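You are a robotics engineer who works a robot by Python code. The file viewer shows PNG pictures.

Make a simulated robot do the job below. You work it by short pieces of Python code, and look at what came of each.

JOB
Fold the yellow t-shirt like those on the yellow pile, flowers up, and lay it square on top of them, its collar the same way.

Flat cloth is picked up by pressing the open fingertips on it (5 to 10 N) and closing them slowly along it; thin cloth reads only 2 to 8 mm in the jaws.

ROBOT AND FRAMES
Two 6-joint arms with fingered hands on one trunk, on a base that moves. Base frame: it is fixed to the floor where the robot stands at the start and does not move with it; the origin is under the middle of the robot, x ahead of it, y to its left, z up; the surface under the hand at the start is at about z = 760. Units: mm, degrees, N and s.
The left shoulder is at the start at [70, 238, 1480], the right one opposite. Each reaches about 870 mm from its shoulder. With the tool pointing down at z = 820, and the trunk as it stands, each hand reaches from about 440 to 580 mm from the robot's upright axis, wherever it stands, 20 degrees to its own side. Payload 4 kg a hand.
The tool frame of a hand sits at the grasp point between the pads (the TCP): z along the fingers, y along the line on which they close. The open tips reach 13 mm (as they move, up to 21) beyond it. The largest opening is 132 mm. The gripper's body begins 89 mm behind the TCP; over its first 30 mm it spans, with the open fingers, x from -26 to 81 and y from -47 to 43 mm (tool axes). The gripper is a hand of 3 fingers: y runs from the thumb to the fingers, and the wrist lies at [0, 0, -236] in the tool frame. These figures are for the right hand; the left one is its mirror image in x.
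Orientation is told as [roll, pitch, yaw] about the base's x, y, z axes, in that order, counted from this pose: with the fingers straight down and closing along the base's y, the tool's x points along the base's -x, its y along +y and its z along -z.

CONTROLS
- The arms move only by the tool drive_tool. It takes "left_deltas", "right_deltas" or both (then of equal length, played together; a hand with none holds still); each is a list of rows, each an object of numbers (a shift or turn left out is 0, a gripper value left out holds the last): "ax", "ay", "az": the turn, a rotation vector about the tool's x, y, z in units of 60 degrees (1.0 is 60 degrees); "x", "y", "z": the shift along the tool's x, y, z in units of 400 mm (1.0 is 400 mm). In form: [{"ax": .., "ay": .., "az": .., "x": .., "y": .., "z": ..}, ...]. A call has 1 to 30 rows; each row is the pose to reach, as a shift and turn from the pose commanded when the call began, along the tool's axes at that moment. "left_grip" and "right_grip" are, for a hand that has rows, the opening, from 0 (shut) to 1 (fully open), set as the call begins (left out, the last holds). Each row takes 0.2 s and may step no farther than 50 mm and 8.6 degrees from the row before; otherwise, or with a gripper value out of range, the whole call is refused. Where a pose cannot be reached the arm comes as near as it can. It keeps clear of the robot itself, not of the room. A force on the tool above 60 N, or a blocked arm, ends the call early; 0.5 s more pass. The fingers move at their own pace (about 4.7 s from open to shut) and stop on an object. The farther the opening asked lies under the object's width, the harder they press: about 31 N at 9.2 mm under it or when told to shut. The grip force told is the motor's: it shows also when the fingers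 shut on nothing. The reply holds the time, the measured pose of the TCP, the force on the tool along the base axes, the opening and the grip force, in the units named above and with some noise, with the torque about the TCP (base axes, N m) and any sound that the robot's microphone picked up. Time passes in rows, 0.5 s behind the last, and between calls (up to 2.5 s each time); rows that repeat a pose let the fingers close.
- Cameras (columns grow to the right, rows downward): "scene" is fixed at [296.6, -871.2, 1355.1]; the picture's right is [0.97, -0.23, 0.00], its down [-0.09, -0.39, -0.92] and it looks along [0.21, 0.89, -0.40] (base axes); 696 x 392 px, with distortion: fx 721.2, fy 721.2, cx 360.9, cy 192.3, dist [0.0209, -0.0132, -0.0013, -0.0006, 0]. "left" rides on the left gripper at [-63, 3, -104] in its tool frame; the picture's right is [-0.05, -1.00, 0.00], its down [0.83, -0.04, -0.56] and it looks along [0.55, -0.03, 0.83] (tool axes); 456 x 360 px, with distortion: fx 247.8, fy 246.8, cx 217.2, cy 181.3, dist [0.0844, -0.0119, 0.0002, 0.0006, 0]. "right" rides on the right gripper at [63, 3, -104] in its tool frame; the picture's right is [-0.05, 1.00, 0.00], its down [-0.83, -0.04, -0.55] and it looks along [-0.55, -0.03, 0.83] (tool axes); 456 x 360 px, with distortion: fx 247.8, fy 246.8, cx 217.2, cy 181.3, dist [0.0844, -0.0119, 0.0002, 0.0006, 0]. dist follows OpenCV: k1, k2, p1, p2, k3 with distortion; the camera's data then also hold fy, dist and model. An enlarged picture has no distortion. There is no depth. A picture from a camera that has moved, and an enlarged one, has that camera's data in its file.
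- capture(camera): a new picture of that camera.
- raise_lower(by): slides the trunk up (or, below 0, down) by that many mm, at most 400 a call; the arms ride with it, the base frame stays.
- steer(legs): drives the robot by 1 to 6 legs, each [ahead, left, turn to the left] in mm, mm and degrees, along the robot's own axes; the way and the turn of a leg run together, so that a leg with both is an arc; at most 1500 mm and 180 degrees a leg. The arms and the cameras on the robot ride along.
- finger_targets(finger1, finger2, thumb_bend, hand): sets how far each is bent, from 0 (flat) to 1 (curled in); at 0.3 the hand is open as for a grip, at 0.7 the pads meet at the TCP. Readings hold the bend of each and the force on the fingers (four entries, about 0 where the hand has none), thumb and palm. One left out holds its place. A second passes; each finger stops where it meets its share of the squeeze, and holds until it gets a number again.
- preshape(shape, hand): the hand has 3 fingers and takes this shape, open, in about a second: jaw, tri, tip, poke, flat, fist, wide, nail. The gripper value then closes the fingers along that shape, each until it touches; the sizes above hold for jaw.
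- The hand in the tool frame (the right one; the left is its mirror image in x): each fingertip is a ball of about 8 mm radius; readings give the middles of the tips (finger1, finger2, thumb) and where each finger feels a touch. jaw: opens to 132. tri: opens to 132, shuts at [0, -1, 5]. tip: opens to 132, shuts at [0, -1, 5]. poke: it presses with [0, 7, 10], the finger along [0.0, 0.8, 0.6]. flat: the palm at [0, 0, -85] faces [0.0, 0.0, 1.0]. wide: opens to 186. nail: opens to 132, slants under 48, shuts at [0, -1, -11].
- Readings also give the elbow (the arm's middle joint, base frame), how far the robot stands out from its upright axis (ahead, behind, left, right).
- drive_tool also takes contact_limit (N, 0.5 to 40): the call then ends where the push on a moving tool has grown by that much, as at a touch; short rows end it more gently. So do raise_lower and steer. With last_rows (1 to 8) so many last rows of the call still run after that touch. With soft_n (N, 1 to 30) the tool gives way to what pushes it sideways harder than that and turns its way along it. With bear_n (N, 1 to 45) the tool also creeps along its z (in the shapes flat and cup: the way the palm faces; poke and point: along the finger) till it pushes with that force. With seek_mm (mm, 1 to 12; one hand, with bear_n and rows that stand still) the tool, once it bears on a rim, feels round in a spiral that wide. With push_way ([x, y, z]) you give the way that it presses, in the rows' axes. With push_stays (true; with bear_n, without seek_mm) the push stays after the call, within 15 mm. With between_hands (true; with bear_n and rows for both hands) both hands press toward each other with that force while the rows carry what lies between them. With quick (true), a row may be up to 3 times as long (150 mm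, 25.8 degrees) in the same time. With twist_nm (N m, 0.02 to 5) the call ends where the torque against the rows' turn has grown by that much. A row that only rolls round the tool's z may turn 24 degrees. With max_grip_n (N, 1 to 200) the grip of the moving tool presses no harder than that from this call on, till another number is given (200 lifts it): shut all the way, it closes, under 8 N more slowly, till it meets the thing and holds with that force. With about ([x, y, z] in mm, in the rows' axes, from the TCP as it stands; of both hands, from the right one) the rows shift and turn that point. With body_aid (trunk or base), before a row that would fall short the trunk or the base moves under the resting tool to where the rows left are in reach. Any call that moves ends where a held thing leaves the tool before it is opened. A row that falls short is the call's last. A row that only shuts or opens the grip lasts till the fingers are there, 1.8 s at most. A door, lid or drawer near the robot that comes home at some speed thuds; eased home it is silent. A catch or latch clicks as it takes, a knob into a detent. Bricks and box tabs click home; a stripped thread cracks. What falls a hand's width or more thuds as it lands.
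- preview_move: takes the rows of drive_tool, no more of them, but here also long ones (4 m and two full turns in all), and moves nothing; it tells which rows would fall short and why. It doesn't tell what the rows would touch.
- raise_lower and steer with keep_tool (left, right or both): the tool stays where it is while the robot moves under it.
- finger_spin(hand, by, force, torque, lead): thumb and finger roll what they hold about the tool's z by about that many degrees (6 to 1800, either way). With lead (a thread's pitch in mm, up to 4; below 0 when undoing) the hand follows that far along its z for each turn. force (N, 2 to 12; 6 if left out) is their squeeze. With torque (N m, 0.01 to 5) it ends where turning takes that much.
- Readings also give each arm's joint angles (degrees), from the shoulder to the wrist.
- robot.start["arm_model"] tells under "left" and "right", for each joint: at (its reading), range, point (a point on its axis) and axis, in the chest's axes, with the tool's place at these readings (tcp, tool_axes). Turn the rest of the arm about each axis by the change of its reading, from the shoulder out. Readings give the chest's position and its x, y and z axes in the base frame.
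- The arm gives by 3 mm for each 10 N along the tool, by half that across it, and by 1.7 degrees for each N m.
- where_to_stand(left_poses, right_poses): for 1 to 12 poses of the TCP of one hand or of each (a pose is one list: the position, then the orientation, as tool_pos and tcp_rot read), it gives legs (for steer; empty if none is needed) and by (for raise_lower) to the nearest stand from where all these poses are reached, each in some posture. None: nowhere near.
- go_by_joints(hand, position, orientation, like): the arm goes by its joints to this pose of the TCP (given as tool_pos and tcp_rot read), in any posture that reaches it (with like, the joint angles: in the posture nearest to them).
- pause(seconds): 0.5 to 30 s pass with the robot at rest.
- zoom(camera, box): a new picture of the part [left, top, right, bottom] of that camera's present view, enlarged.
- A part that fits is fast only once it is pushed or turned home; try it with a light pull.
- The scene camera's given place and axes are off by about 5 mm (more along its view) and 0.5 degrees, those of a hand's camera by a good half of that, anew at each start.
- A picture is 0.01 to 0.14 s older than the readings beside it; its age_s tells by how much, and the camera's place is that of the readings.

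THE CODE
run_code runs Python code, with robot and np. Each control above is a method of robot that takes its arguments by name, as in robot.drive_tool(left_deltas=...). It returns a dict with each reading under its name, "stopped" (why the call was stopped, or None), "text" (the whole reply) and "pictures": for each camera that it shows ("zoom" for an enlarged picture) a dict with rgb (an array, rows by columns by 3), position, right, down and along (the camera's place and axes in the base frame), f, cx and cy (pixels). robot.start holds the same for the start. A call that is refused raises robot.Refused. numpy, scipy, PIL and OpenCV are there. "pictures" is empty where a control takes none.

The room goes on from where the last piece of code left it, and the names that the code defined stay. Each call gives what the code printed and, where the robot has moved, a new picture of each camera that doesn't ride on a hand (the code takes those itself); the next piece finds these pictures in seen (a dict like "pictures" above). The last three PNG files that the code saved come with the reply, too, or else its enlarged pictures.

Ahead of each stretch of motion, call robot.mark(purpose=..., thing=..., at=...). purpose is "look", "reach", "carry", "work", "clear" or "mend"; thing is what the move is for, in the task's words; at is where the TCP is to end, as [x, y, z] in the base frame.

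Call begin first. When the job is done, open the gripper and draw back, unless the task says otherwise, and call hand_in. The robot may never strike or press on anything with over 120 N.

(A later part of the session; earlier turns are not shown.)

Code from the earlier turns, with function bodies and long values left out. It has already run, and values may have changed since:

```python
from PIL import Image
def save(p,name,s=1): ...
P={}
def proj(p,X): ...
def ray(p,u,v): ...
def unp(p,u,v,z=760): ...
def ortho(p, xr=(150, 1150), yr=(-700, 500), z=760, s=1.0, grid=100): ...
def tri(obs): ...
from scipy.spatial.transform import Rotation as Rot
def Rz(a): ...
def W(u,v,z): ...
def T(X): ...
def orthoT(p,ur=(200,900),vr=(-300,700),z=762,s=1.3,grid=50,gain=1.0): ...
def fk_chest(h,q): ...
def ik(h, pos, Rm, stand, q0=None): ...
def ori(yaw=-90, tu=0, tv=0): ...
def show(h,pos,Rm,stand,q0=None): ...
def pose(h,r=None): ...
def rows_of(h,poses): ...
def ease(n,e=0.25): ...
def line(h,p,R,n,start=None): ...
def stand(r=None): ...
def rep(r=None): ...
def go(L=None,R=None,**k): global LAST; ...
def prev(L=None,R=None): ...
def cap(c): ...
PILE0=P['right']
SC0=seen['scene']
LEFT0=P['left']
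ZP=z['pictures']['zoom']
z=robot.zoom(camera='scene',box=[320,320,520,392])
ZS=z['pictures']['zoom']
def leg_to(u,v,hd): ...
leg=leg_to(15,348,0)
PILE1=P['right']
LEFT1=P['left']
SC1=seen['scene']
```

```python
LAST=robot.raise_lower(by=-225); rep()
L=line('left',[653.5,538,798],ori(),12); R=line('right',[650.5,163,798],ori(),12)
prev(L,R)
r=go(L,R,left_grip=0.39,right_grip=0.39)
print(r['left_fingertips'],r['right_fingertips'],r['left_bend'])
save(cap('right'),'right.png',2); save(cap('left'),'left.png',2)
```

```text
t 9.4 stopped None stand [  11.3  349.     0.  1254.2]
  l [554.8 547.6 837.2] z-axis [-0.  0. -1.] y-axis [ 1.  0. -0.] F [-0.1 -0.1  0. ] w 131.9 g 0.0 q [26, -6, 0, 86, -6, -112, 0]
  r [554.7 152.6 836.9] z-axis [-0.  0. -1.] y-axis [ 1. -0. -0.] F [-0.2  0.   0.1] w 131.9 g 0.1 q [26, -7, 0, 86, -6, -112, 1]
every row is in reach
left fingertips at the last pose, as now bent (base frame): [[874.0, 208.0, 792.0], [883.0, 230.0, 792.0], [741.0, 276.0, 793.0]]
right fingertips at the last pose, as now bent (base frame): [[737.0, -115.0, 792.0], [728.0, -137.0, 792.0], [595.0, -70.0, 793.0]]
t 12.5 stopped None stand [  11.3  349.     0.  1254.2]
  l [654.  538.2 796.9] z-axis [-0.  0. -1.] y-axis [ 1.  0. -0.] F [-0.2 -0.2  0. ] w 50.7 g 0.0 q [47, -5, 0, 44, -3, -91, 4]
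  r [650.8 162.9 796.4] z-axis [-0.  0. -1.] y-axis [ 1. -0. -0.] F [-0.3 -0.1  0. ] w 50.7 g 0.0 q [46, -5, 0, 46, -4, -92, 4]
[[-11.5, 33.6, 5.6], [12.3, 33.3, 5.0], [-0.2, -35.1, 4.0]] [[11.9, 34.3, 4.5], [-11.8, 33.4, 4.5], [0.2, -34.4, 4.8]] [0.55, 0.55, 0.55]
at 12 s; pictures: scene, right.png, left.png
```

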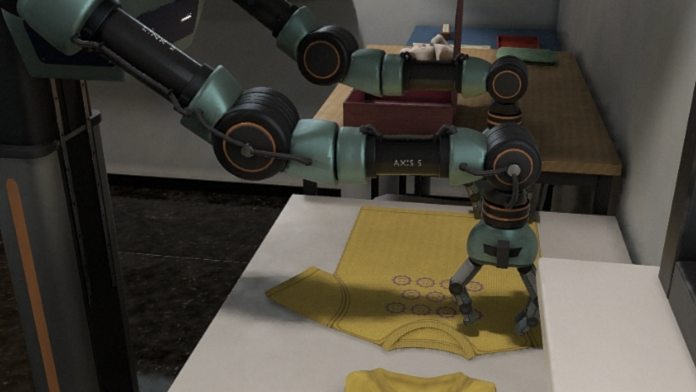

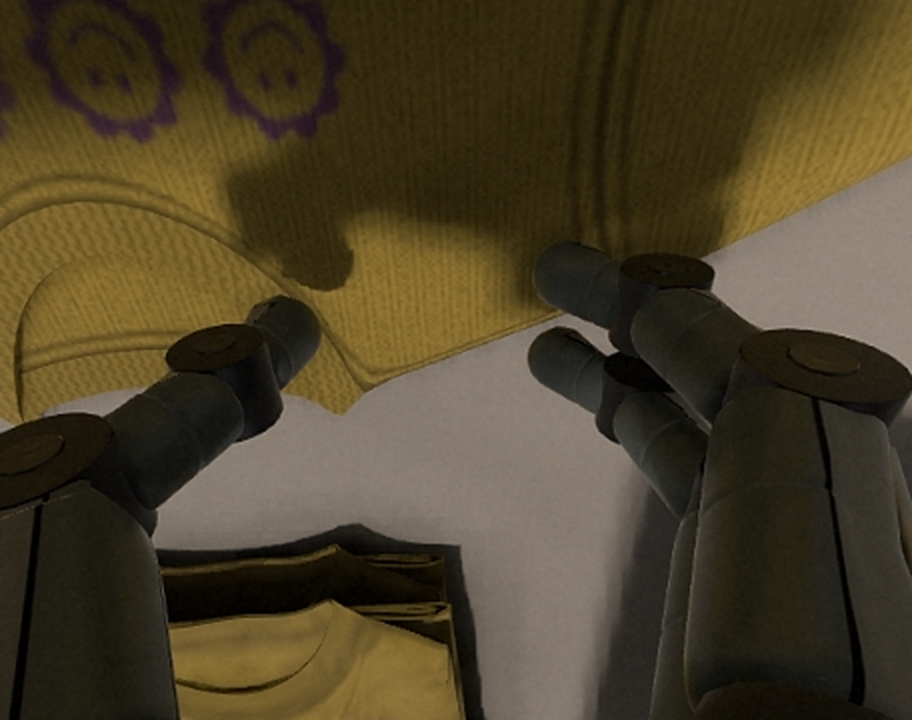

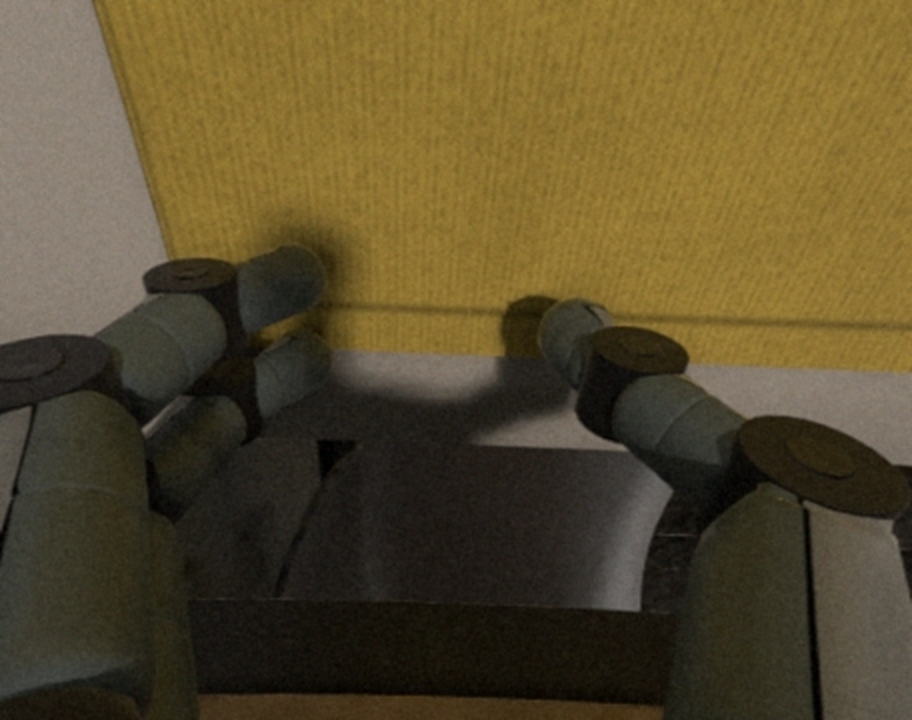

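```python
def hold(seq,n): return seq+[seq[-1]]*n
L=hold(line('left',[653.5,538,787],ori(),3),7); R=hold(line('right',[650.5,166,787],ori(),3),7)
r=go(L,R,bear_n=7)
print(r['text'])
save(cap('right'),'right.png',2); save(cap('left'),'left.png',2)
```

```text
t 15.0 stopped None stand [  11.3  349.     0.  1254.2]
  l [653.8 538.  775.5] z-axis [ 0.  0. -1.] y-axis [1. 0. 0.] F [-1.3  0.6  6.7] w 51.3 g 0.1 q [48, -5, 0, 38, -3, -86, 4]
  r [651.3 166.4 775.3] z-axis [ 0.01  0.   -1.  ] y-axis [1.   0.01 0.01] F [-0.9 -0.1  6.9] w 51.7 g 0.0 q [47, -6, 0, 40, -4, -86, 4]
t: 15.0
left_tool_pos: [809.9, 246.9, 775.5]
left_tcp_rot: [0.2, 0.1, -112.3]
left_contact_force: [-1.0, 1.1, 6.7]
left_mean force: [-0.28, 0.74, 5.17]
left_moment: [-0.04, -0.11, 0.0]
left_gripper_width: 51.3
left_finger_force: 0.1
left_shape: jaw
left_bend: [0.55, 0.55, 0.54]
left_finger forces: [0.0, 0.0, 0.0, 0.0, 0.0, 0.0]
left_fingertips: [[-11.5, 33.6, 5.6], [12.0, 34.1, 4.7], [-0.2, -35.1, 4.0]]
left_joint angles: [48.3, -4.7, 0.0, 37.8, -3.3, -85.9, 3.9]
left_elbow: [527.0, 387.0, 1064.0]
right_tool_pos: [665.4, -95.5, 775.3]
right_tcp_rot: [0.4, 0.1, -112.1]
right_contact_force: [-0.9, 0.3, 6.9]
right_mean force: [-0.74, -0.03, 5.42]
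right_moment: [-0.01, -0.02, 0.02]
right_gripper_width: 51.7
right_finger_force: 0.0
right_shape: jaw
right_bend: [0.55, 0.55, 0.54]
right_finger forces: [0.0, 0.0, 0.0, 0.0, 0.0, 0.0]
right_fingertips: [[11.4, 33.1, 4.5], [-11.8, 33.4, 4.5], [0.2, -34.4, 4.8]]
right_joint angles: [47.1, -5.5, 0.0, 39.8, -3.7, -86.5, 3.9]
right_elbow: [364.0, 2.0, 1059.0]
left joints allow a turn about the tool's z of: [170.0, -160.0]
right joints allow a turn about the tool's z of: [160.0, -170.0]
trunk travel left (down, up): [-701.0, 239.0]
robot x, y, heading: [144.0, 318.1, -22.5]
stands out: [710.0, 240.0, 300.0, 300.0]
chest position: [145.2, 315.9, 1254.2]
chest axes: [[0.9244, -0.3815, -0.0015], [0.3815, 0.9244, -0.0001], [0.0014, -0.0005, 1.0]]
at 15 s; pictures: scene, right.png, left.png
```

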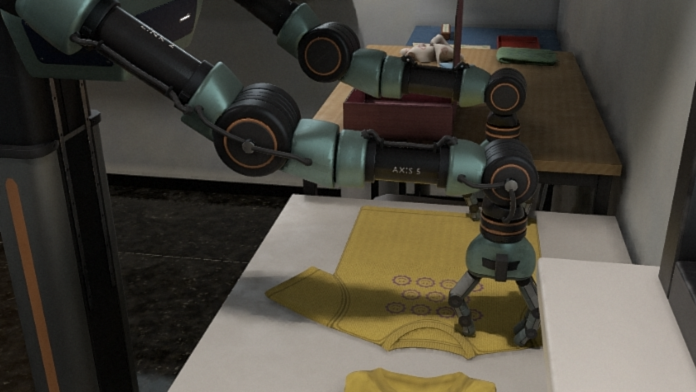

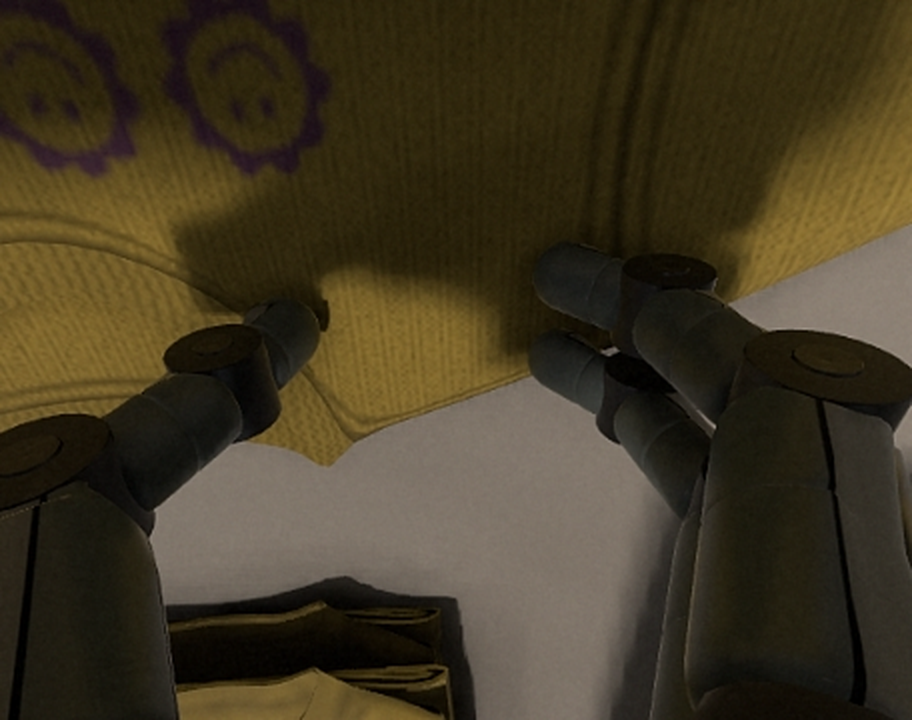

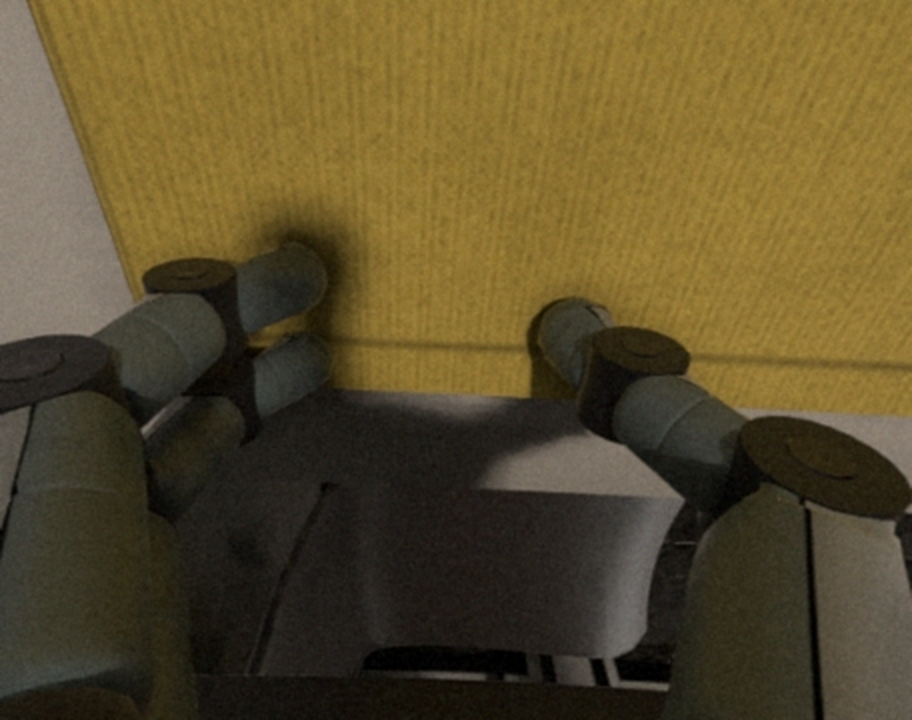

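```python
def still(n,hands=('left','right'),**k):
    global LAST
    for h in hands: k[h+'_deltas']=[{'x':0.0}]*n
    LAST=robot.drive_tool(**k); rep(); return LAST
robot.mark(purpose='reach',thing='yellow t-shirt',at=W(651,166,775).round().tolist())
r=still(12,left_grip=0,right_grip=0,bear_n=7)
print(r['left_finger forces'],r['right_finger forces'],r['left_fingertips'],r['right_fingertips'])
save(cap('right'),'right.png',2); save(cap('left'),'left.png',2)
z=robot.zoom(camera='scene',box=[240,170,600,392]); save(z['pictures']['zoom'],'z1.png',1.6)
```

```text
t 20.3 stopped None stand [  11.3  349.     0.  1254.2]
  l [654.9 537.4 775.6] z-axis [ 0.  0. -1.] y-axis [1. 0. 0.] F [-0.8 -0.7  7.3] w 0.0 g 31.1 q [49, -5, 0, 37, -3, -86, 4]
  r [651.5 166.7 775.4] z-axis [ 0.01  0.   -1.  ] y-axis [1.   0.01 0.01] F [-0.6  0.4  7.4] w 1.7 g 30.6 q [47, -6, 0, 40, -4, -86, 4]
[0.0, 0.0, 0.0, 0.0, 0.1, 0.0] [0.0, 0.0, 0.1, 0.0, 0.0, 0.1] [[-12.0, 5.9, 5.0], [11.1, 6.3, 4.9], [0.0, -10.5, 3.9]] [[12.0, 3.8, 4.4], [-12.4, 4.3, 5.4], [-0.6, -12.9, 4.0]]
at 20 s; pictures: scene, right.png, left.png, z1.png
```

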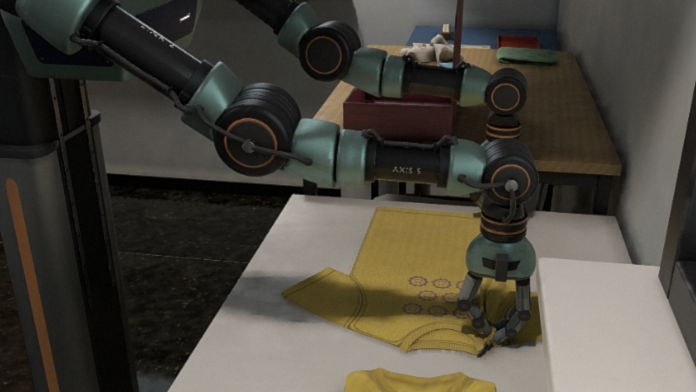

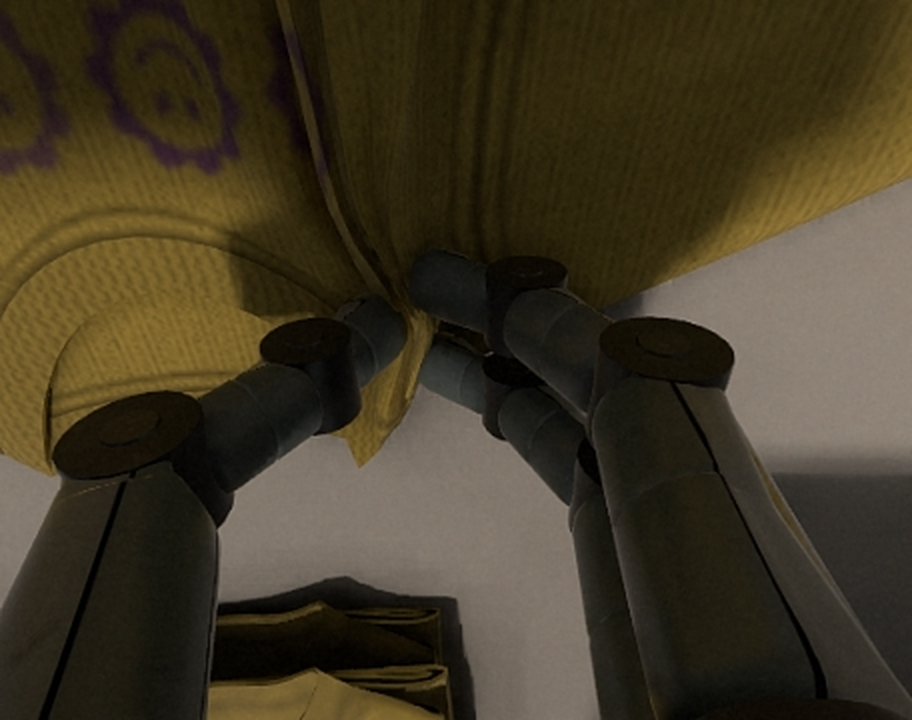

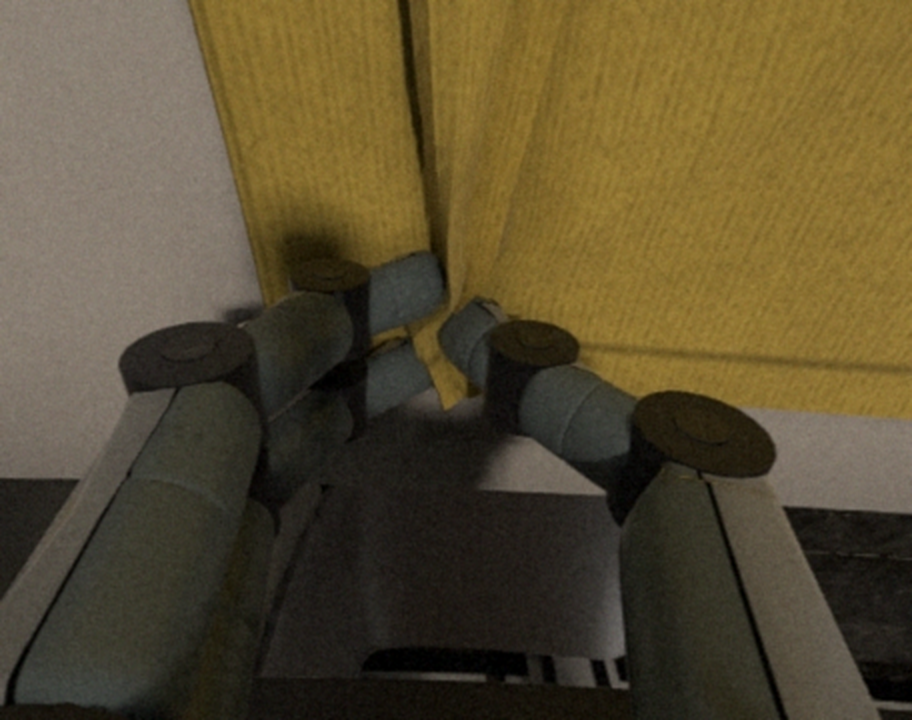

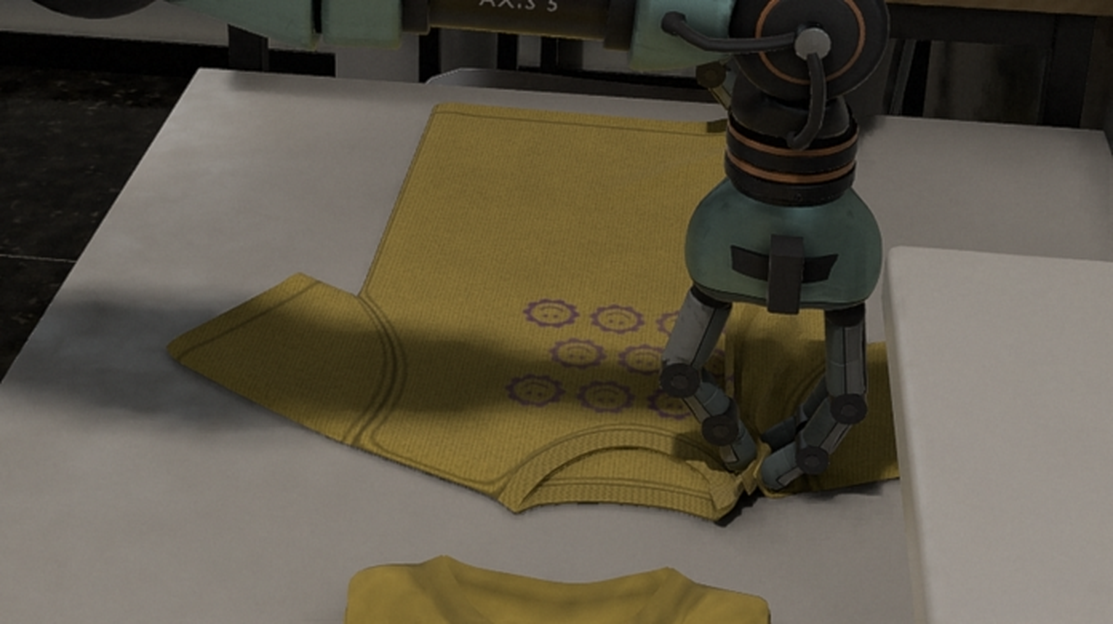

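```python
robot.mark(purpose='work',thing='yellow t-shirt',at=W(648,166,905).round().tolist())
L=line('left',[651,538.5,905],ori(tu=10),10); R=line('right',[648,166,905],ori(tu=10),10)
r=go(L,R)
save(cap('right'),'right.png',2); save(cap('left'),'left.png',2)
z=robot.zoom(camera='scene',box=[240,130,620,392]); save(z['pictures']['zoom'],'z1.png',1.8)
```

```text
t 22.7 stopped None stand [  11.3  349.     0.  1254.1]
  l [649.5 539.5 901. ] z-axis [ 0.17 -0.   -0.99] y-axis [ 0.99 -0.    0.17] F [-0.2 -1.2 -0.3] w 0.0 g 30.8 q [40, -6, 0, 76, -6, -105, 1]
  r [647.8 166.2 900.2] z-axis [ 0.17 -0.   -0.99] y-axis [ 0.99 -0.    0.17] F [-0.1  0.9 -0.3] w 1.7 g 31.3 q [39, -8, 0, 76, -7, -105, 2]
at 23 s; pictures: scene, right.png, left.png, z1.png
```

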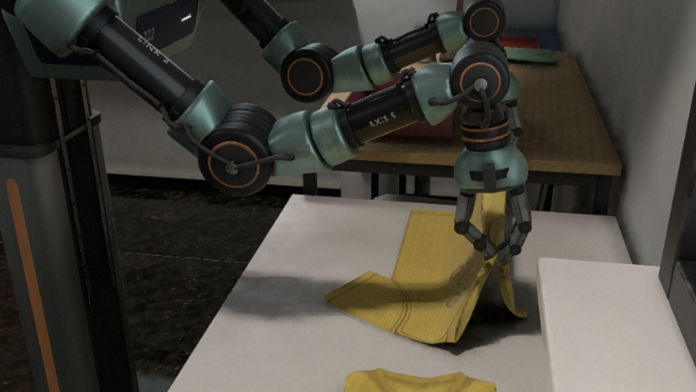

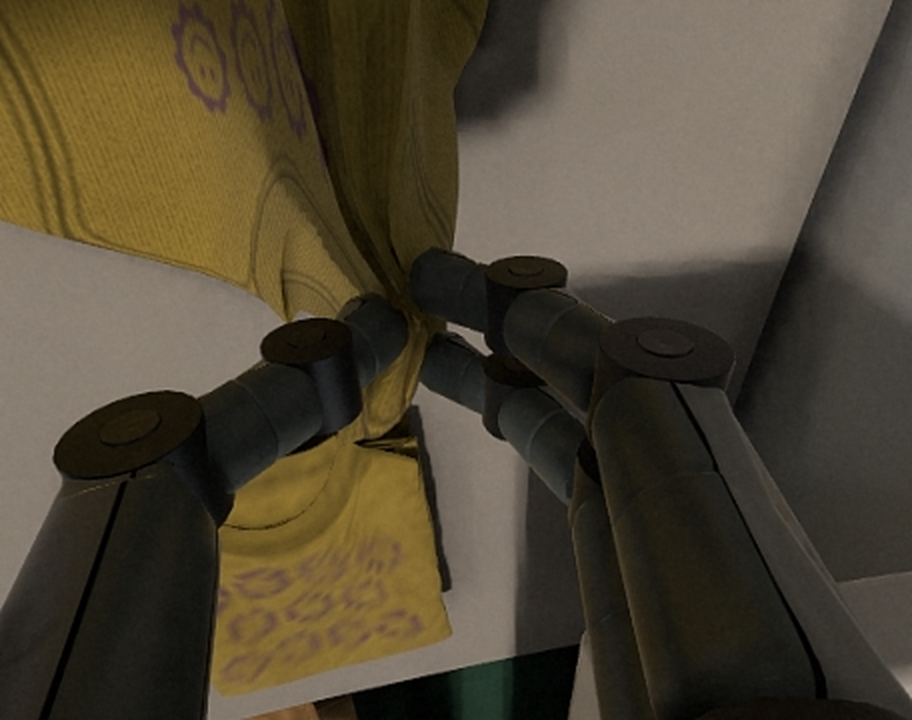

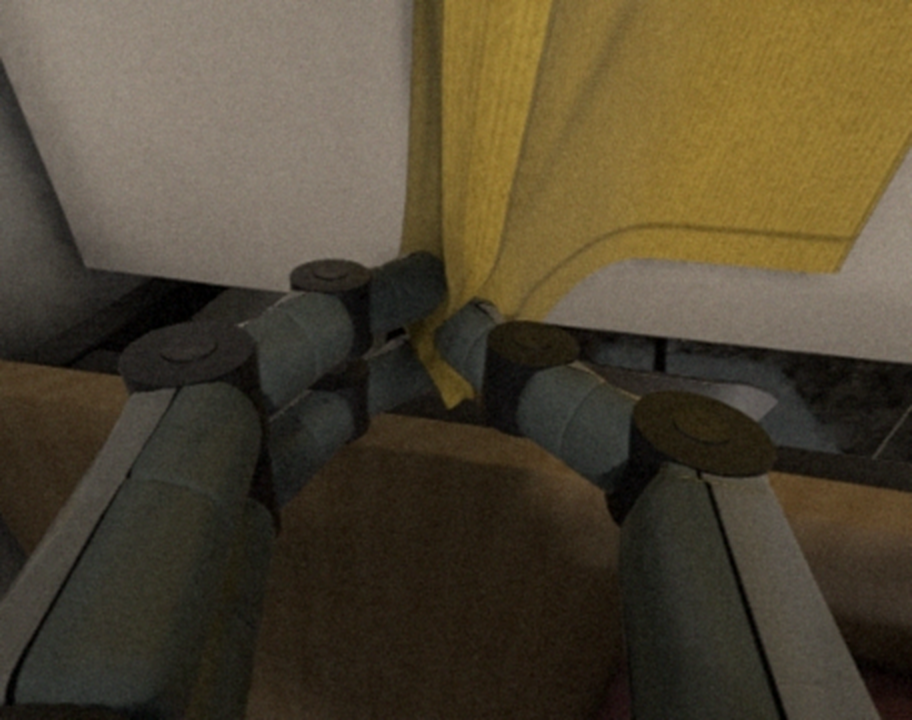

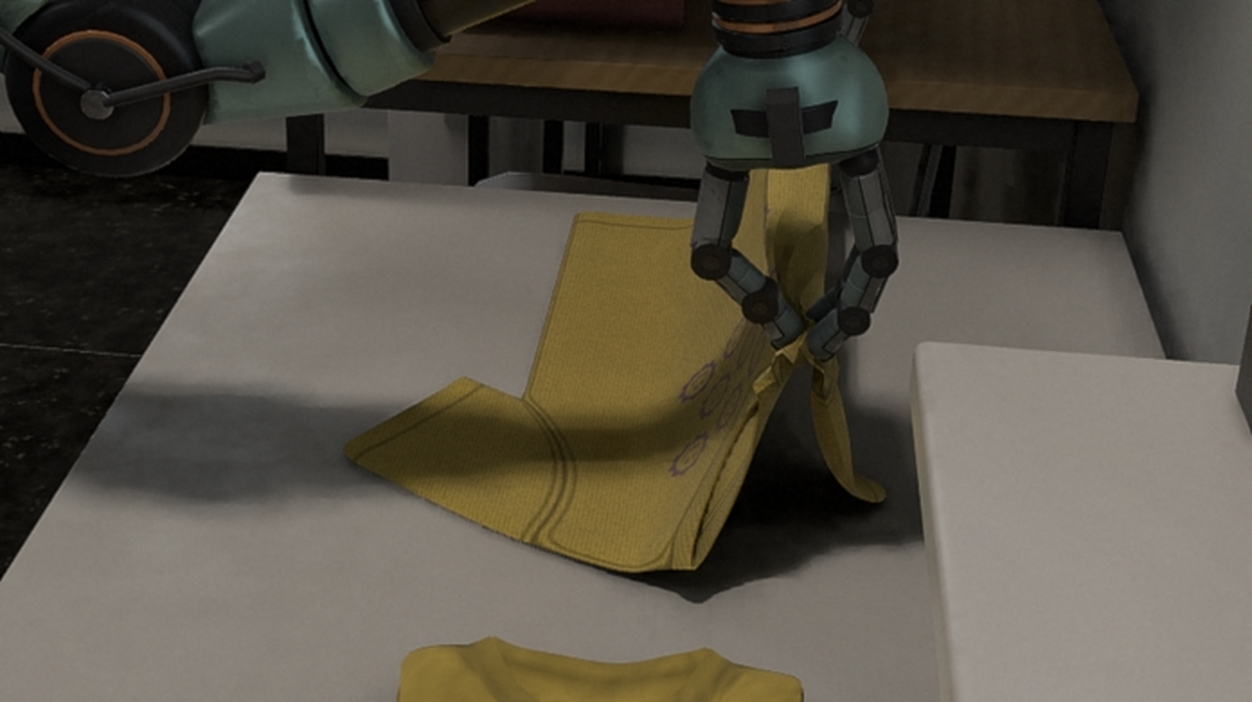

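```python
robot.mark(purpose='work',thing='yellow t-shirt',at=W(672,166,1112).round().tolist())
L=line('left',[674,539,1112],ori(tu=38),13); R=line('right',[672,166.5,1112],ori(tu=38),13)
prev(L,R)
r=go(L,R)
save(cap('right'),'right.png',2); save(cap('left'),'left.png',2)
z=robot.zoom(camera='scene',box=[300,30,660,392]); save(z['pictures']['zoom'],'z1.png',2.2)
```

```text
every row is in reach
left fingertips at the last pose, as now bent (base frame): [[830.0, 227.0, 1111.0], [841.0, 249.0, 1112.0], [824.0, 243.0, 1104.0]]
right fingertips at the last pose, as now bent (base frame): [[695.0, -95.0, 1111.0], [686.0, -117.0, 1111.0], [678.0, -100.0, 1101.0]]
t 26.3 stopped None stand [  11.3  349.     0.  1254.1]
  l [ 673.6  538.9 1112.1] z-axis [ 0.62 -0.   -0.79] y-axis [ 0.79 -0.    0.62] F [ 0.1 -1.  -0.4] w 0.0 g 30.8 q [45, -9, 0, 102, -9, -109, -2]
  r [ 671.9  166.7 1112.9] z-axis [ 0.61 -0.   -0.79] y-axis [ 0.79 -0.    0.61] F [ 0.1  0.8 -0.4] w 1.7 g 31.2 q [45, -11, 0, 102, -12, -109, -2]
at 27 s; pictures: scene, right.png, left.png, z1.png
```

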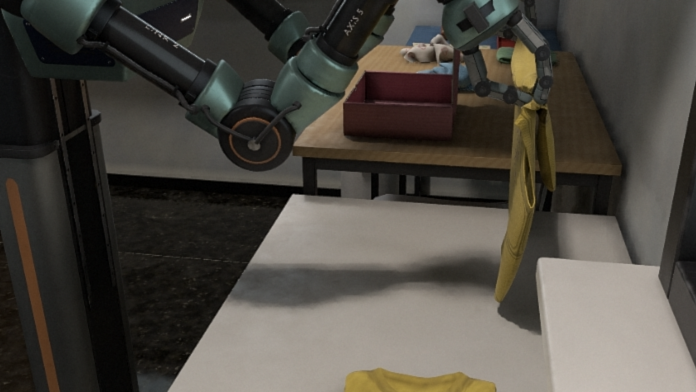

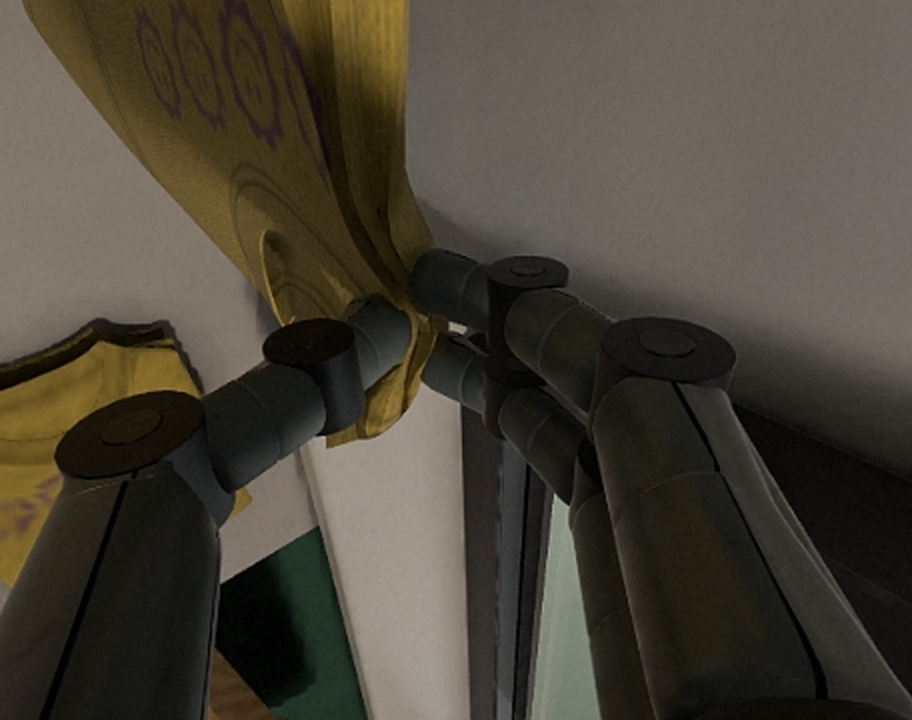

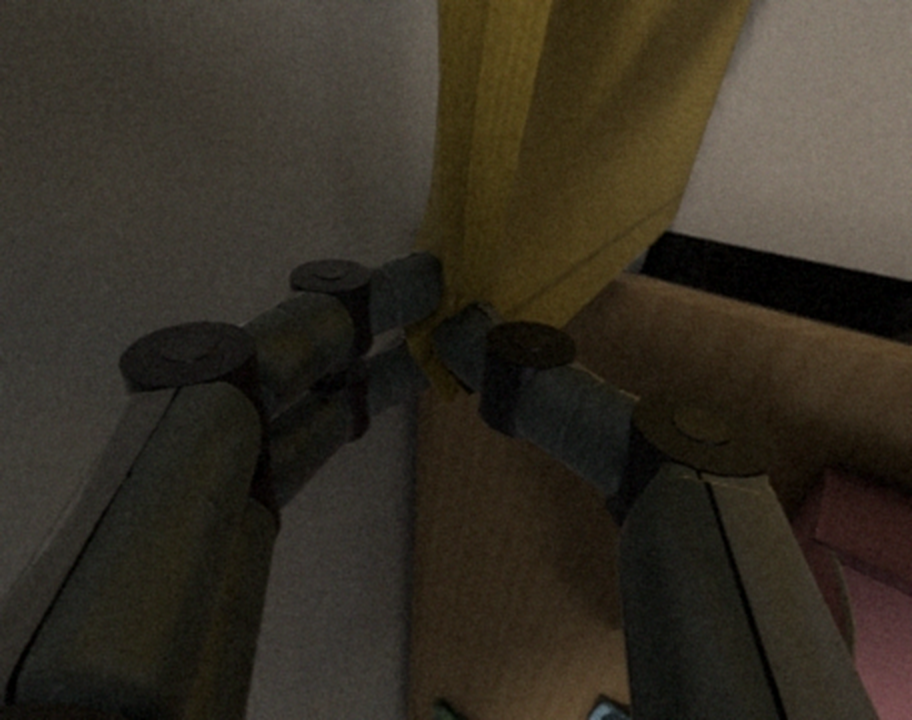

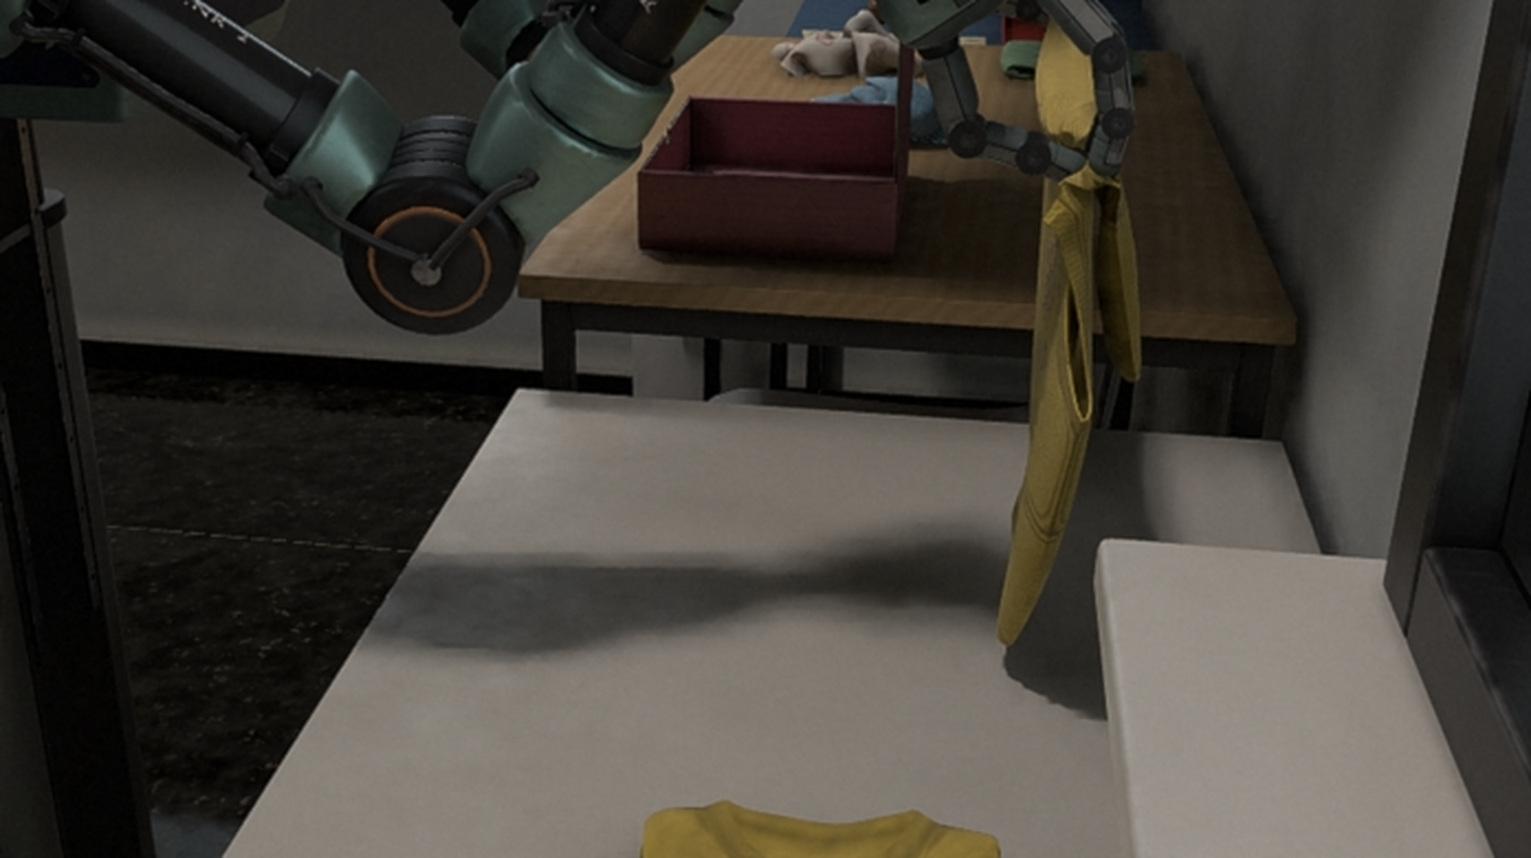

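```python
z=robot.zoom(camera='scene',box=[455,250,555,340]); Z=z['pictures']['zoom']; save(Z,'z1.png',2)
for zz in (762,770,780): print(zz,T(unp(seen['scene'],300+1005/2.2/392*362-0,30+645/2.2/392*362,zz)))
print(T(unp(seen['scene'],499,302,762)))
```

```text
762 [993.52268002 322.65576103 762.        ]
770 [988.31470559 308.97799063 770.        ]
780 [981.80473755 291.88077761 780.        ]
[660.92237433 263.43565291 762.        ]
at 27 s; pictures: z1.png
```

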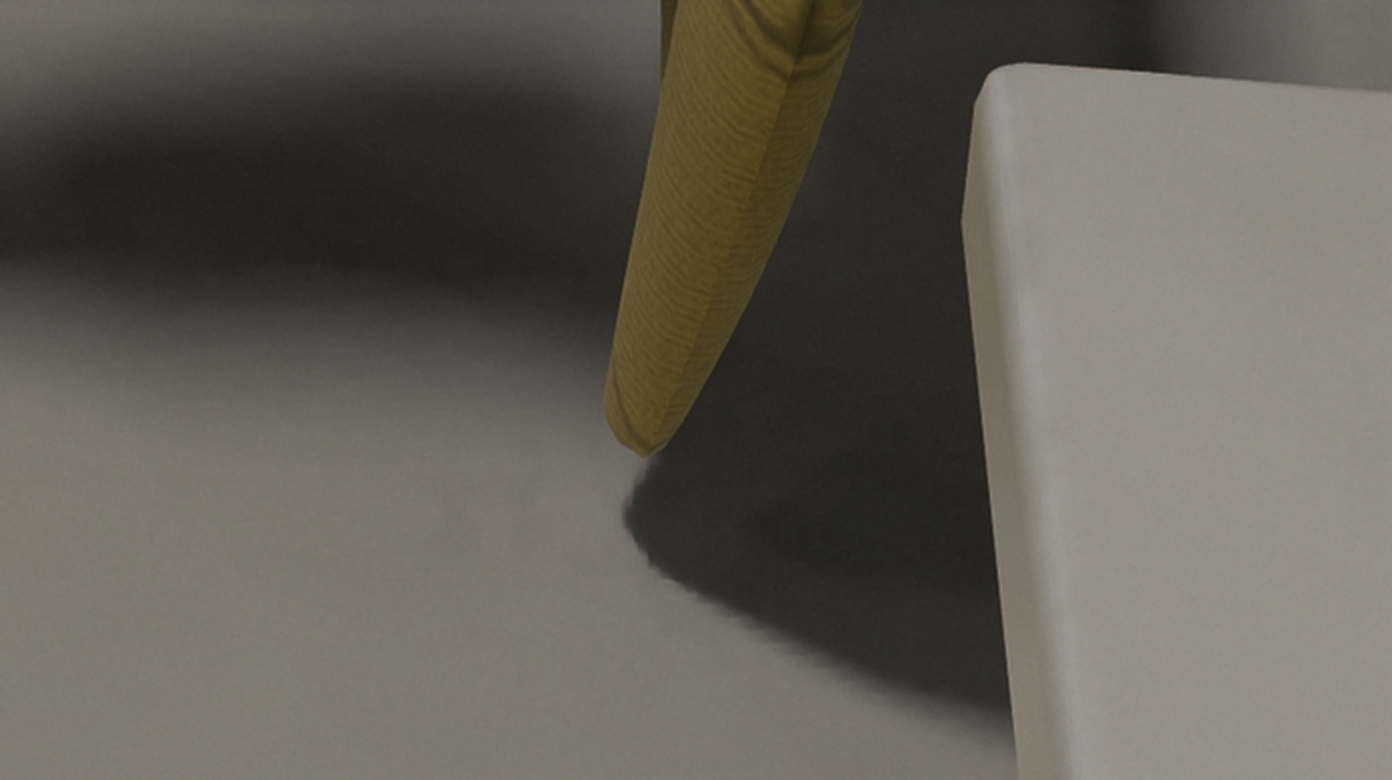

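```python
from scipy.interpolate import PchipInterpolator
def spl(pts,n,e=0.2):
    pts=np.array(pts,float); d=np.r_[0,np.cumsum(np.linalg.norm(np.diff(pts[:,:3],axis=0),axis=1))]
    return PchipInterpolator(d/d[-1],pts)(np.clip(ease(n,e),0,1))
robot.mark(purpose='work',thing='yellow t-shirt',at=W(305,166,790).round().tolist())
S=spl([(672,0,1113,38),(662,0,1097,38),(610,0,1078,38),(545,0,1028,37)],10)
L=[([u+1.5,539,z],ori(tu=t)) for u,_,z,t in S]; R=[([u,166.5,z],ori(tu=t)) for u,_,z,t in S]
for u,z,t in [(610,1078,38),(545,1028,37),(450,935,35),(370,850,33),(305,790,32),(295,790,32)]:
    show('right',[u,166.5,z],ori(tu=t),stand())
prev(L,R)
r=go(L,R)
z=robot.zoom(camera='scene',box=[260,90,620,392]); save(z['pictures']['zoom'],'z1.png',2)
```

```text
r [ 610.  166. 1078.] err 0.0 q [  33.  -15.    0.  116.  -16. -110.   -7.] elbow [ 274.  196. 1013.]
r [ 545.  166. 1028.] err 0.0 q [  18.  -22.    0.  129.  -22. -107.  -14.] elbow [200. 232. 982.]
r [450. 166. 935.] err 14.4 q [ -9. -23.   0. 140. -15. -95. -17.] elbow [ 65. 236. 958.]
r [370. 166. 850.] err 15.5 q [-33. -23.   0. 141.  -8. -74. -19.] elbow [-55. 236. 991.]
r [305. 166. 790.] err 10.5 q [-49. -23.   0. 137.  -3. -56. -21.] elbow [-122.  236. 1037.]
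r [295. 166. 790.] err 11.3 q [-51. -23.   0. 138.  -2. -55. -22.] elbow [-130.  236. 1045.]
left hand would fall short: row 6, 7, 8, 9, 10 (row 6: the arm would meet the robot's body; short by 11.0 mm and 0.0 degrees; no clear posture reaches the last pose from here; it does with the base -100.0 mm ahead and 0.0 to the left; it does with the tool turned by [-12.0, -7.0, -6.0] degrees about the base axes; with body_aid the robot looks for a place from which the rows are in reach)
right hand would fall short: row 5, 6, 7, 8, 9, 10 (row 5: the arm would meet the robot's body; short by 18.0 mm and 0.0 degrees; no clear posture reaches the last pose from here; it does with the base 0.0 mm ahead and 100.0 to the left; it does with the tool turned by [11.0, -5.0, 9.0] degrees about the base axes; with body_aid the robot looks for a place from which the rows are in reach)
left fingertips at the last pose, as now bent (base frame): [[713.0, 275.0, 1026.0], [723.0, 297.0, 1027.0], [707.0, 291.0, 1020.0]]
right fingertips at the last pose, as now bent (base frame): [[579.0, -47.0, 1026.0], [570.0, -70.0, 1025.0], [561.0, -53.0, 1017.0]]
t 28.4 stopped None stand [  11.3  349.     0.  1254.2]
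  l [ 608.3  539.1 1075.6] z-axis [ 0.62  0.   -0.79] y-axis [0.79 0.01 0.62] F [ 0.2 -1.5 -0.5] w 0.0 g 30.6 q [32, -13, 0, 118, -14, -111, -6]
  r [ 623.5  166.1 1081.8] z-axis [ 0.62  0.   -0.79] y-axis [ 0.79 -0.    0.62] F [-0.2  1.  -0.2] w 1.7 g 30.6 q [35, -15, 0, 114, -16, -110, -6]
at 28 s; pictures: scene, z1.png
```

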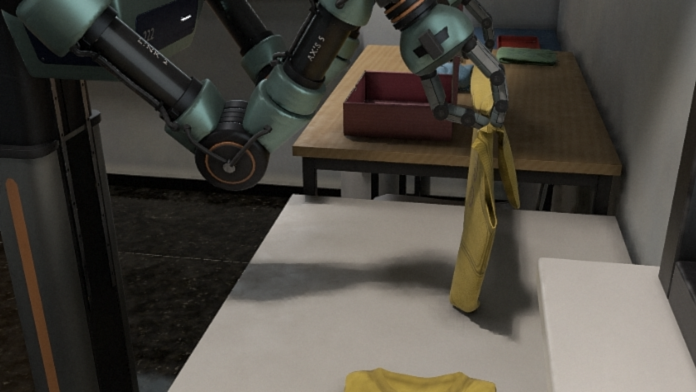

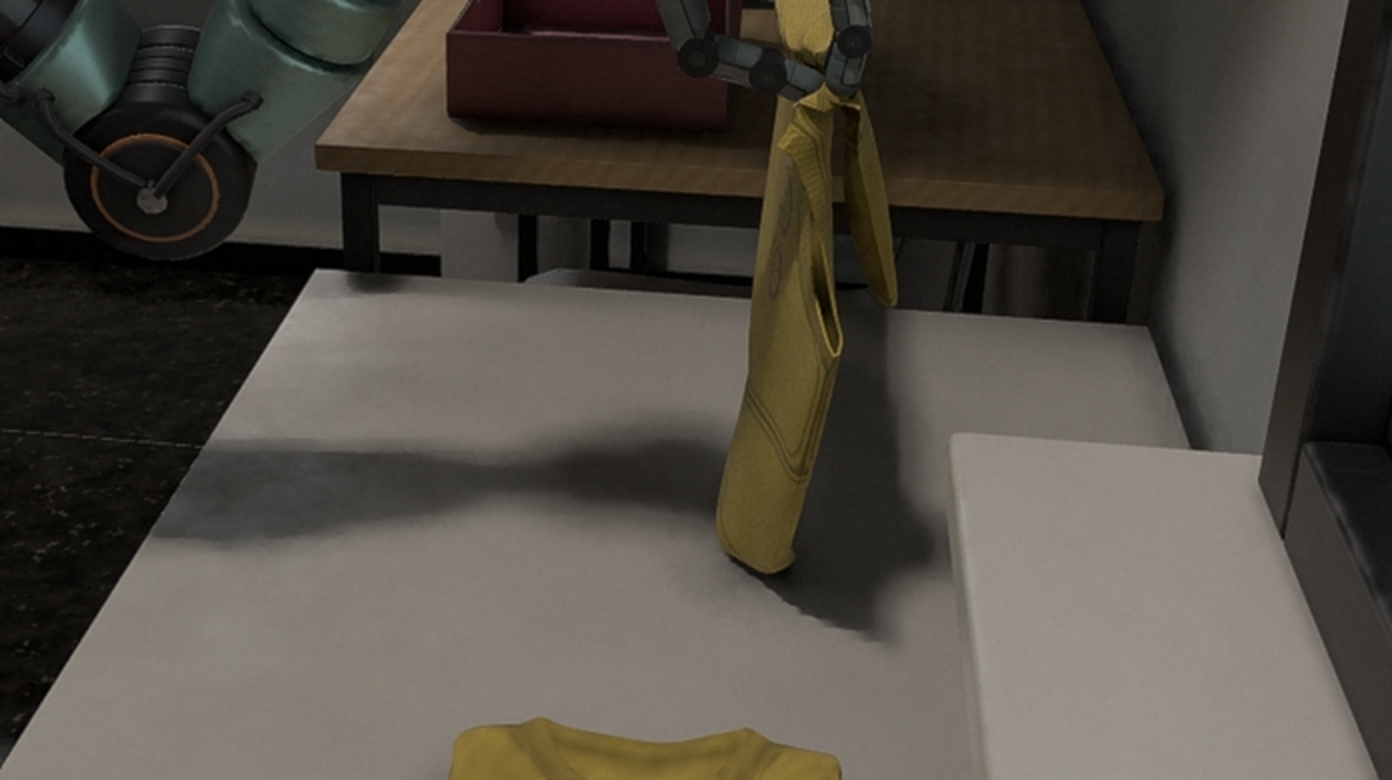

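```python
def ori2(tu,lean):
    # lean about the closing axis, fingers toward +v for lean>0
    return ori(tu=tu)@Rot.from_euler('y',lean,degrees=True).as_matrix()
print(ori2(38,10)[:,2])
st=stand()
for dz in (0,60):
  s2=(st[0],st[1],st[2],st[3]+dz); print('dz',dz)
  for u,z in [(545,1028),(450,935),(370,850),(300,790)]:
    for t in (20,30,40):
        q,e,pts=ik('right',[u,166.5,z],ori2(t,13),s2); print(u,z,t,'err %.1f'%e,q.round(0),pts[3].round(0))
```

```text
[ 0.60630819  0.17364818 -0.7760391 ]
dz 0
545 1028 20 err 42.0 [  25.    6.    0.  117.   26. -115.   13.] [243.  75. 980.]
545 1028 30 err 9.1 [  23.    0.    0.  124.   15. -115.    7.] [232. 109. 971.]
545 1028 40 err 0.0 [  16.   -1.    0.  130.   12. -107.    3.] [200. 117. 956.]
450 935 20 err 6.7 [   4.    0.    0.  133.   15. -115.    7.] [131. 109. 937.]
450 935 30 err 0.0 [  -4.   -1.    0.  138.   12. -105.    2.] [ 90. 119. 933.]
450 935 40 err 0.0 [-13.  -2.   0. 142.  12. -89.  -2.] [ 39. 120. 936.]
370 850 20 err 0.0 [-20.  -1.   0. 138.  12. -98.   1.] [ -0. 119. 943.]
370 850 30 err 0.0 [-29.  -2.   0. 141.  12. -82.  -3.] [-49. 120. 960.]
370 850 40 err 0.0 [-38.  -2.   0. 141.  14. -64.  -8.] [-92. 120. 982.]
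300 790 20 err 0.0 [-38.  -1.   0. 138.  12. -80.  -3.] [-95. 119. 984.]
300 790 30 err 0.0 [-46.  -1.   0. 138.  14. -62.  -8.] [-131.  119. 1012.]
300 790 40 err 0.0 [-53.  -1.   0. 135.  19. -45. -15.] [-157.  118. 1037.]
dz 60
545 1028 20 err 7.9 [  22.   -0.    0.  115.   15. -115.    7.] [ 227.  111. 1029.]
545 1028 30 err 0.0 [  16.   -1.    0.  122.   13. -107.    4.] [ 195.  116. 1014.]
545 1028 40 err 0.0 [  8.  -1.   0. 127.  12. -95.   1.] [ 154.  116. 1001.]
450 935 20 err 0.0 [  -2.   -1.    0.  128.   12. -105.    3.] [ 97. 116. 993.]
450 935 30 err 0.0 [-11.  -1.   0. 132.  12. -92.  -0.] [ 51. 117. 994.]
450 935 40 err 0.0 [-19.  -1.   0. 135.  13. -76.  -4.] [   5.  118. 1002.]
370 850 20 err 0.0 [-24.  -1.   0. 129.  12. -86.  -2.] [ -20.  117. 1009.]
370 850 30 err 0.0 [-31.  -1.   0. 131.  13. -71.  -5.] [ -61.  117. 1025.]
370 850 40 err 0.0 [-38.  -1.   0. 130.  16. -54. -11.] [ -94.  117. 1044.]
300 790 20 err 0.0 [-38.  -1.   0. 127.  13. -69.  -6.] [ -93.  116. 1043.]
300 790 30 err 0.0 [-45.  -1.   0. 126.  16. -53. -11.] [-123.  116. 1065.]
300 790 40 err 0.0 [-49.  -1.   0. 123.  22. -36. -19.] [-143.  115. 1082.]
at 28 s; pictures: none, as the robot has not moved
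```

```python
def ok(L=None,R=None):
    k={}
    if L is not None: k['left_deltas']=rows_of('left',L)
    if R is not None: k['right_deltas']=rows_of('right',R)
    t=robot.preview_move(**k)['text']
    good='fall short' not in t
    print('preview ok' if good else t)
    return good
print(T(unp(seen['scene'],466,312,762)))
S=spl([(616,0,1079,38,0,1),(590,0,1064,38,6,0.3),(545,0,1028,36,11,0),(450,0,935,29,11,0),(390,0,872,27,11,0)],16)
L=[([u+1-8*k,538.5,z-3*k],ori2(t,-l)) for u,_,z,t,l,k in S]; R=[([u+8*k,166.5,z+3*k],ori2(t,l)) for u,_,z,t,l,k in S]
if ok(L,R):
    r=go(L,R)
    z=robot.zoom(camera='scene',box=[200,130,560,392]); save(z['pictures']['zoom'],'z1.png',2)
```

```text
[612.51614627 227.70331143 762.        ]
preview ok
t 34.8 stopped None stand [  11.3  349.     0.  1254.2]
  l [390.9 539.8 871.5] z-axis [ 0.45 -0.19 -0.87] y-axis [ 0.89 -0.    0.46] F [ 0.2 -1.1 -0.3] w 0.0 g 31.2 q [-20, 0, 0, 141, 11, -93, 0]
  r [390.6 165.7 871.4] z-axis [ 0.45  0.19 -0.87] y-axis [0.89 0.   0.46] F [0.1 0.8 0. ] w 1.7 g 30.6 q [-21, -7, 0, 141, 6, -94, -5]
at 35 s; pictures: scene, z1.png
```

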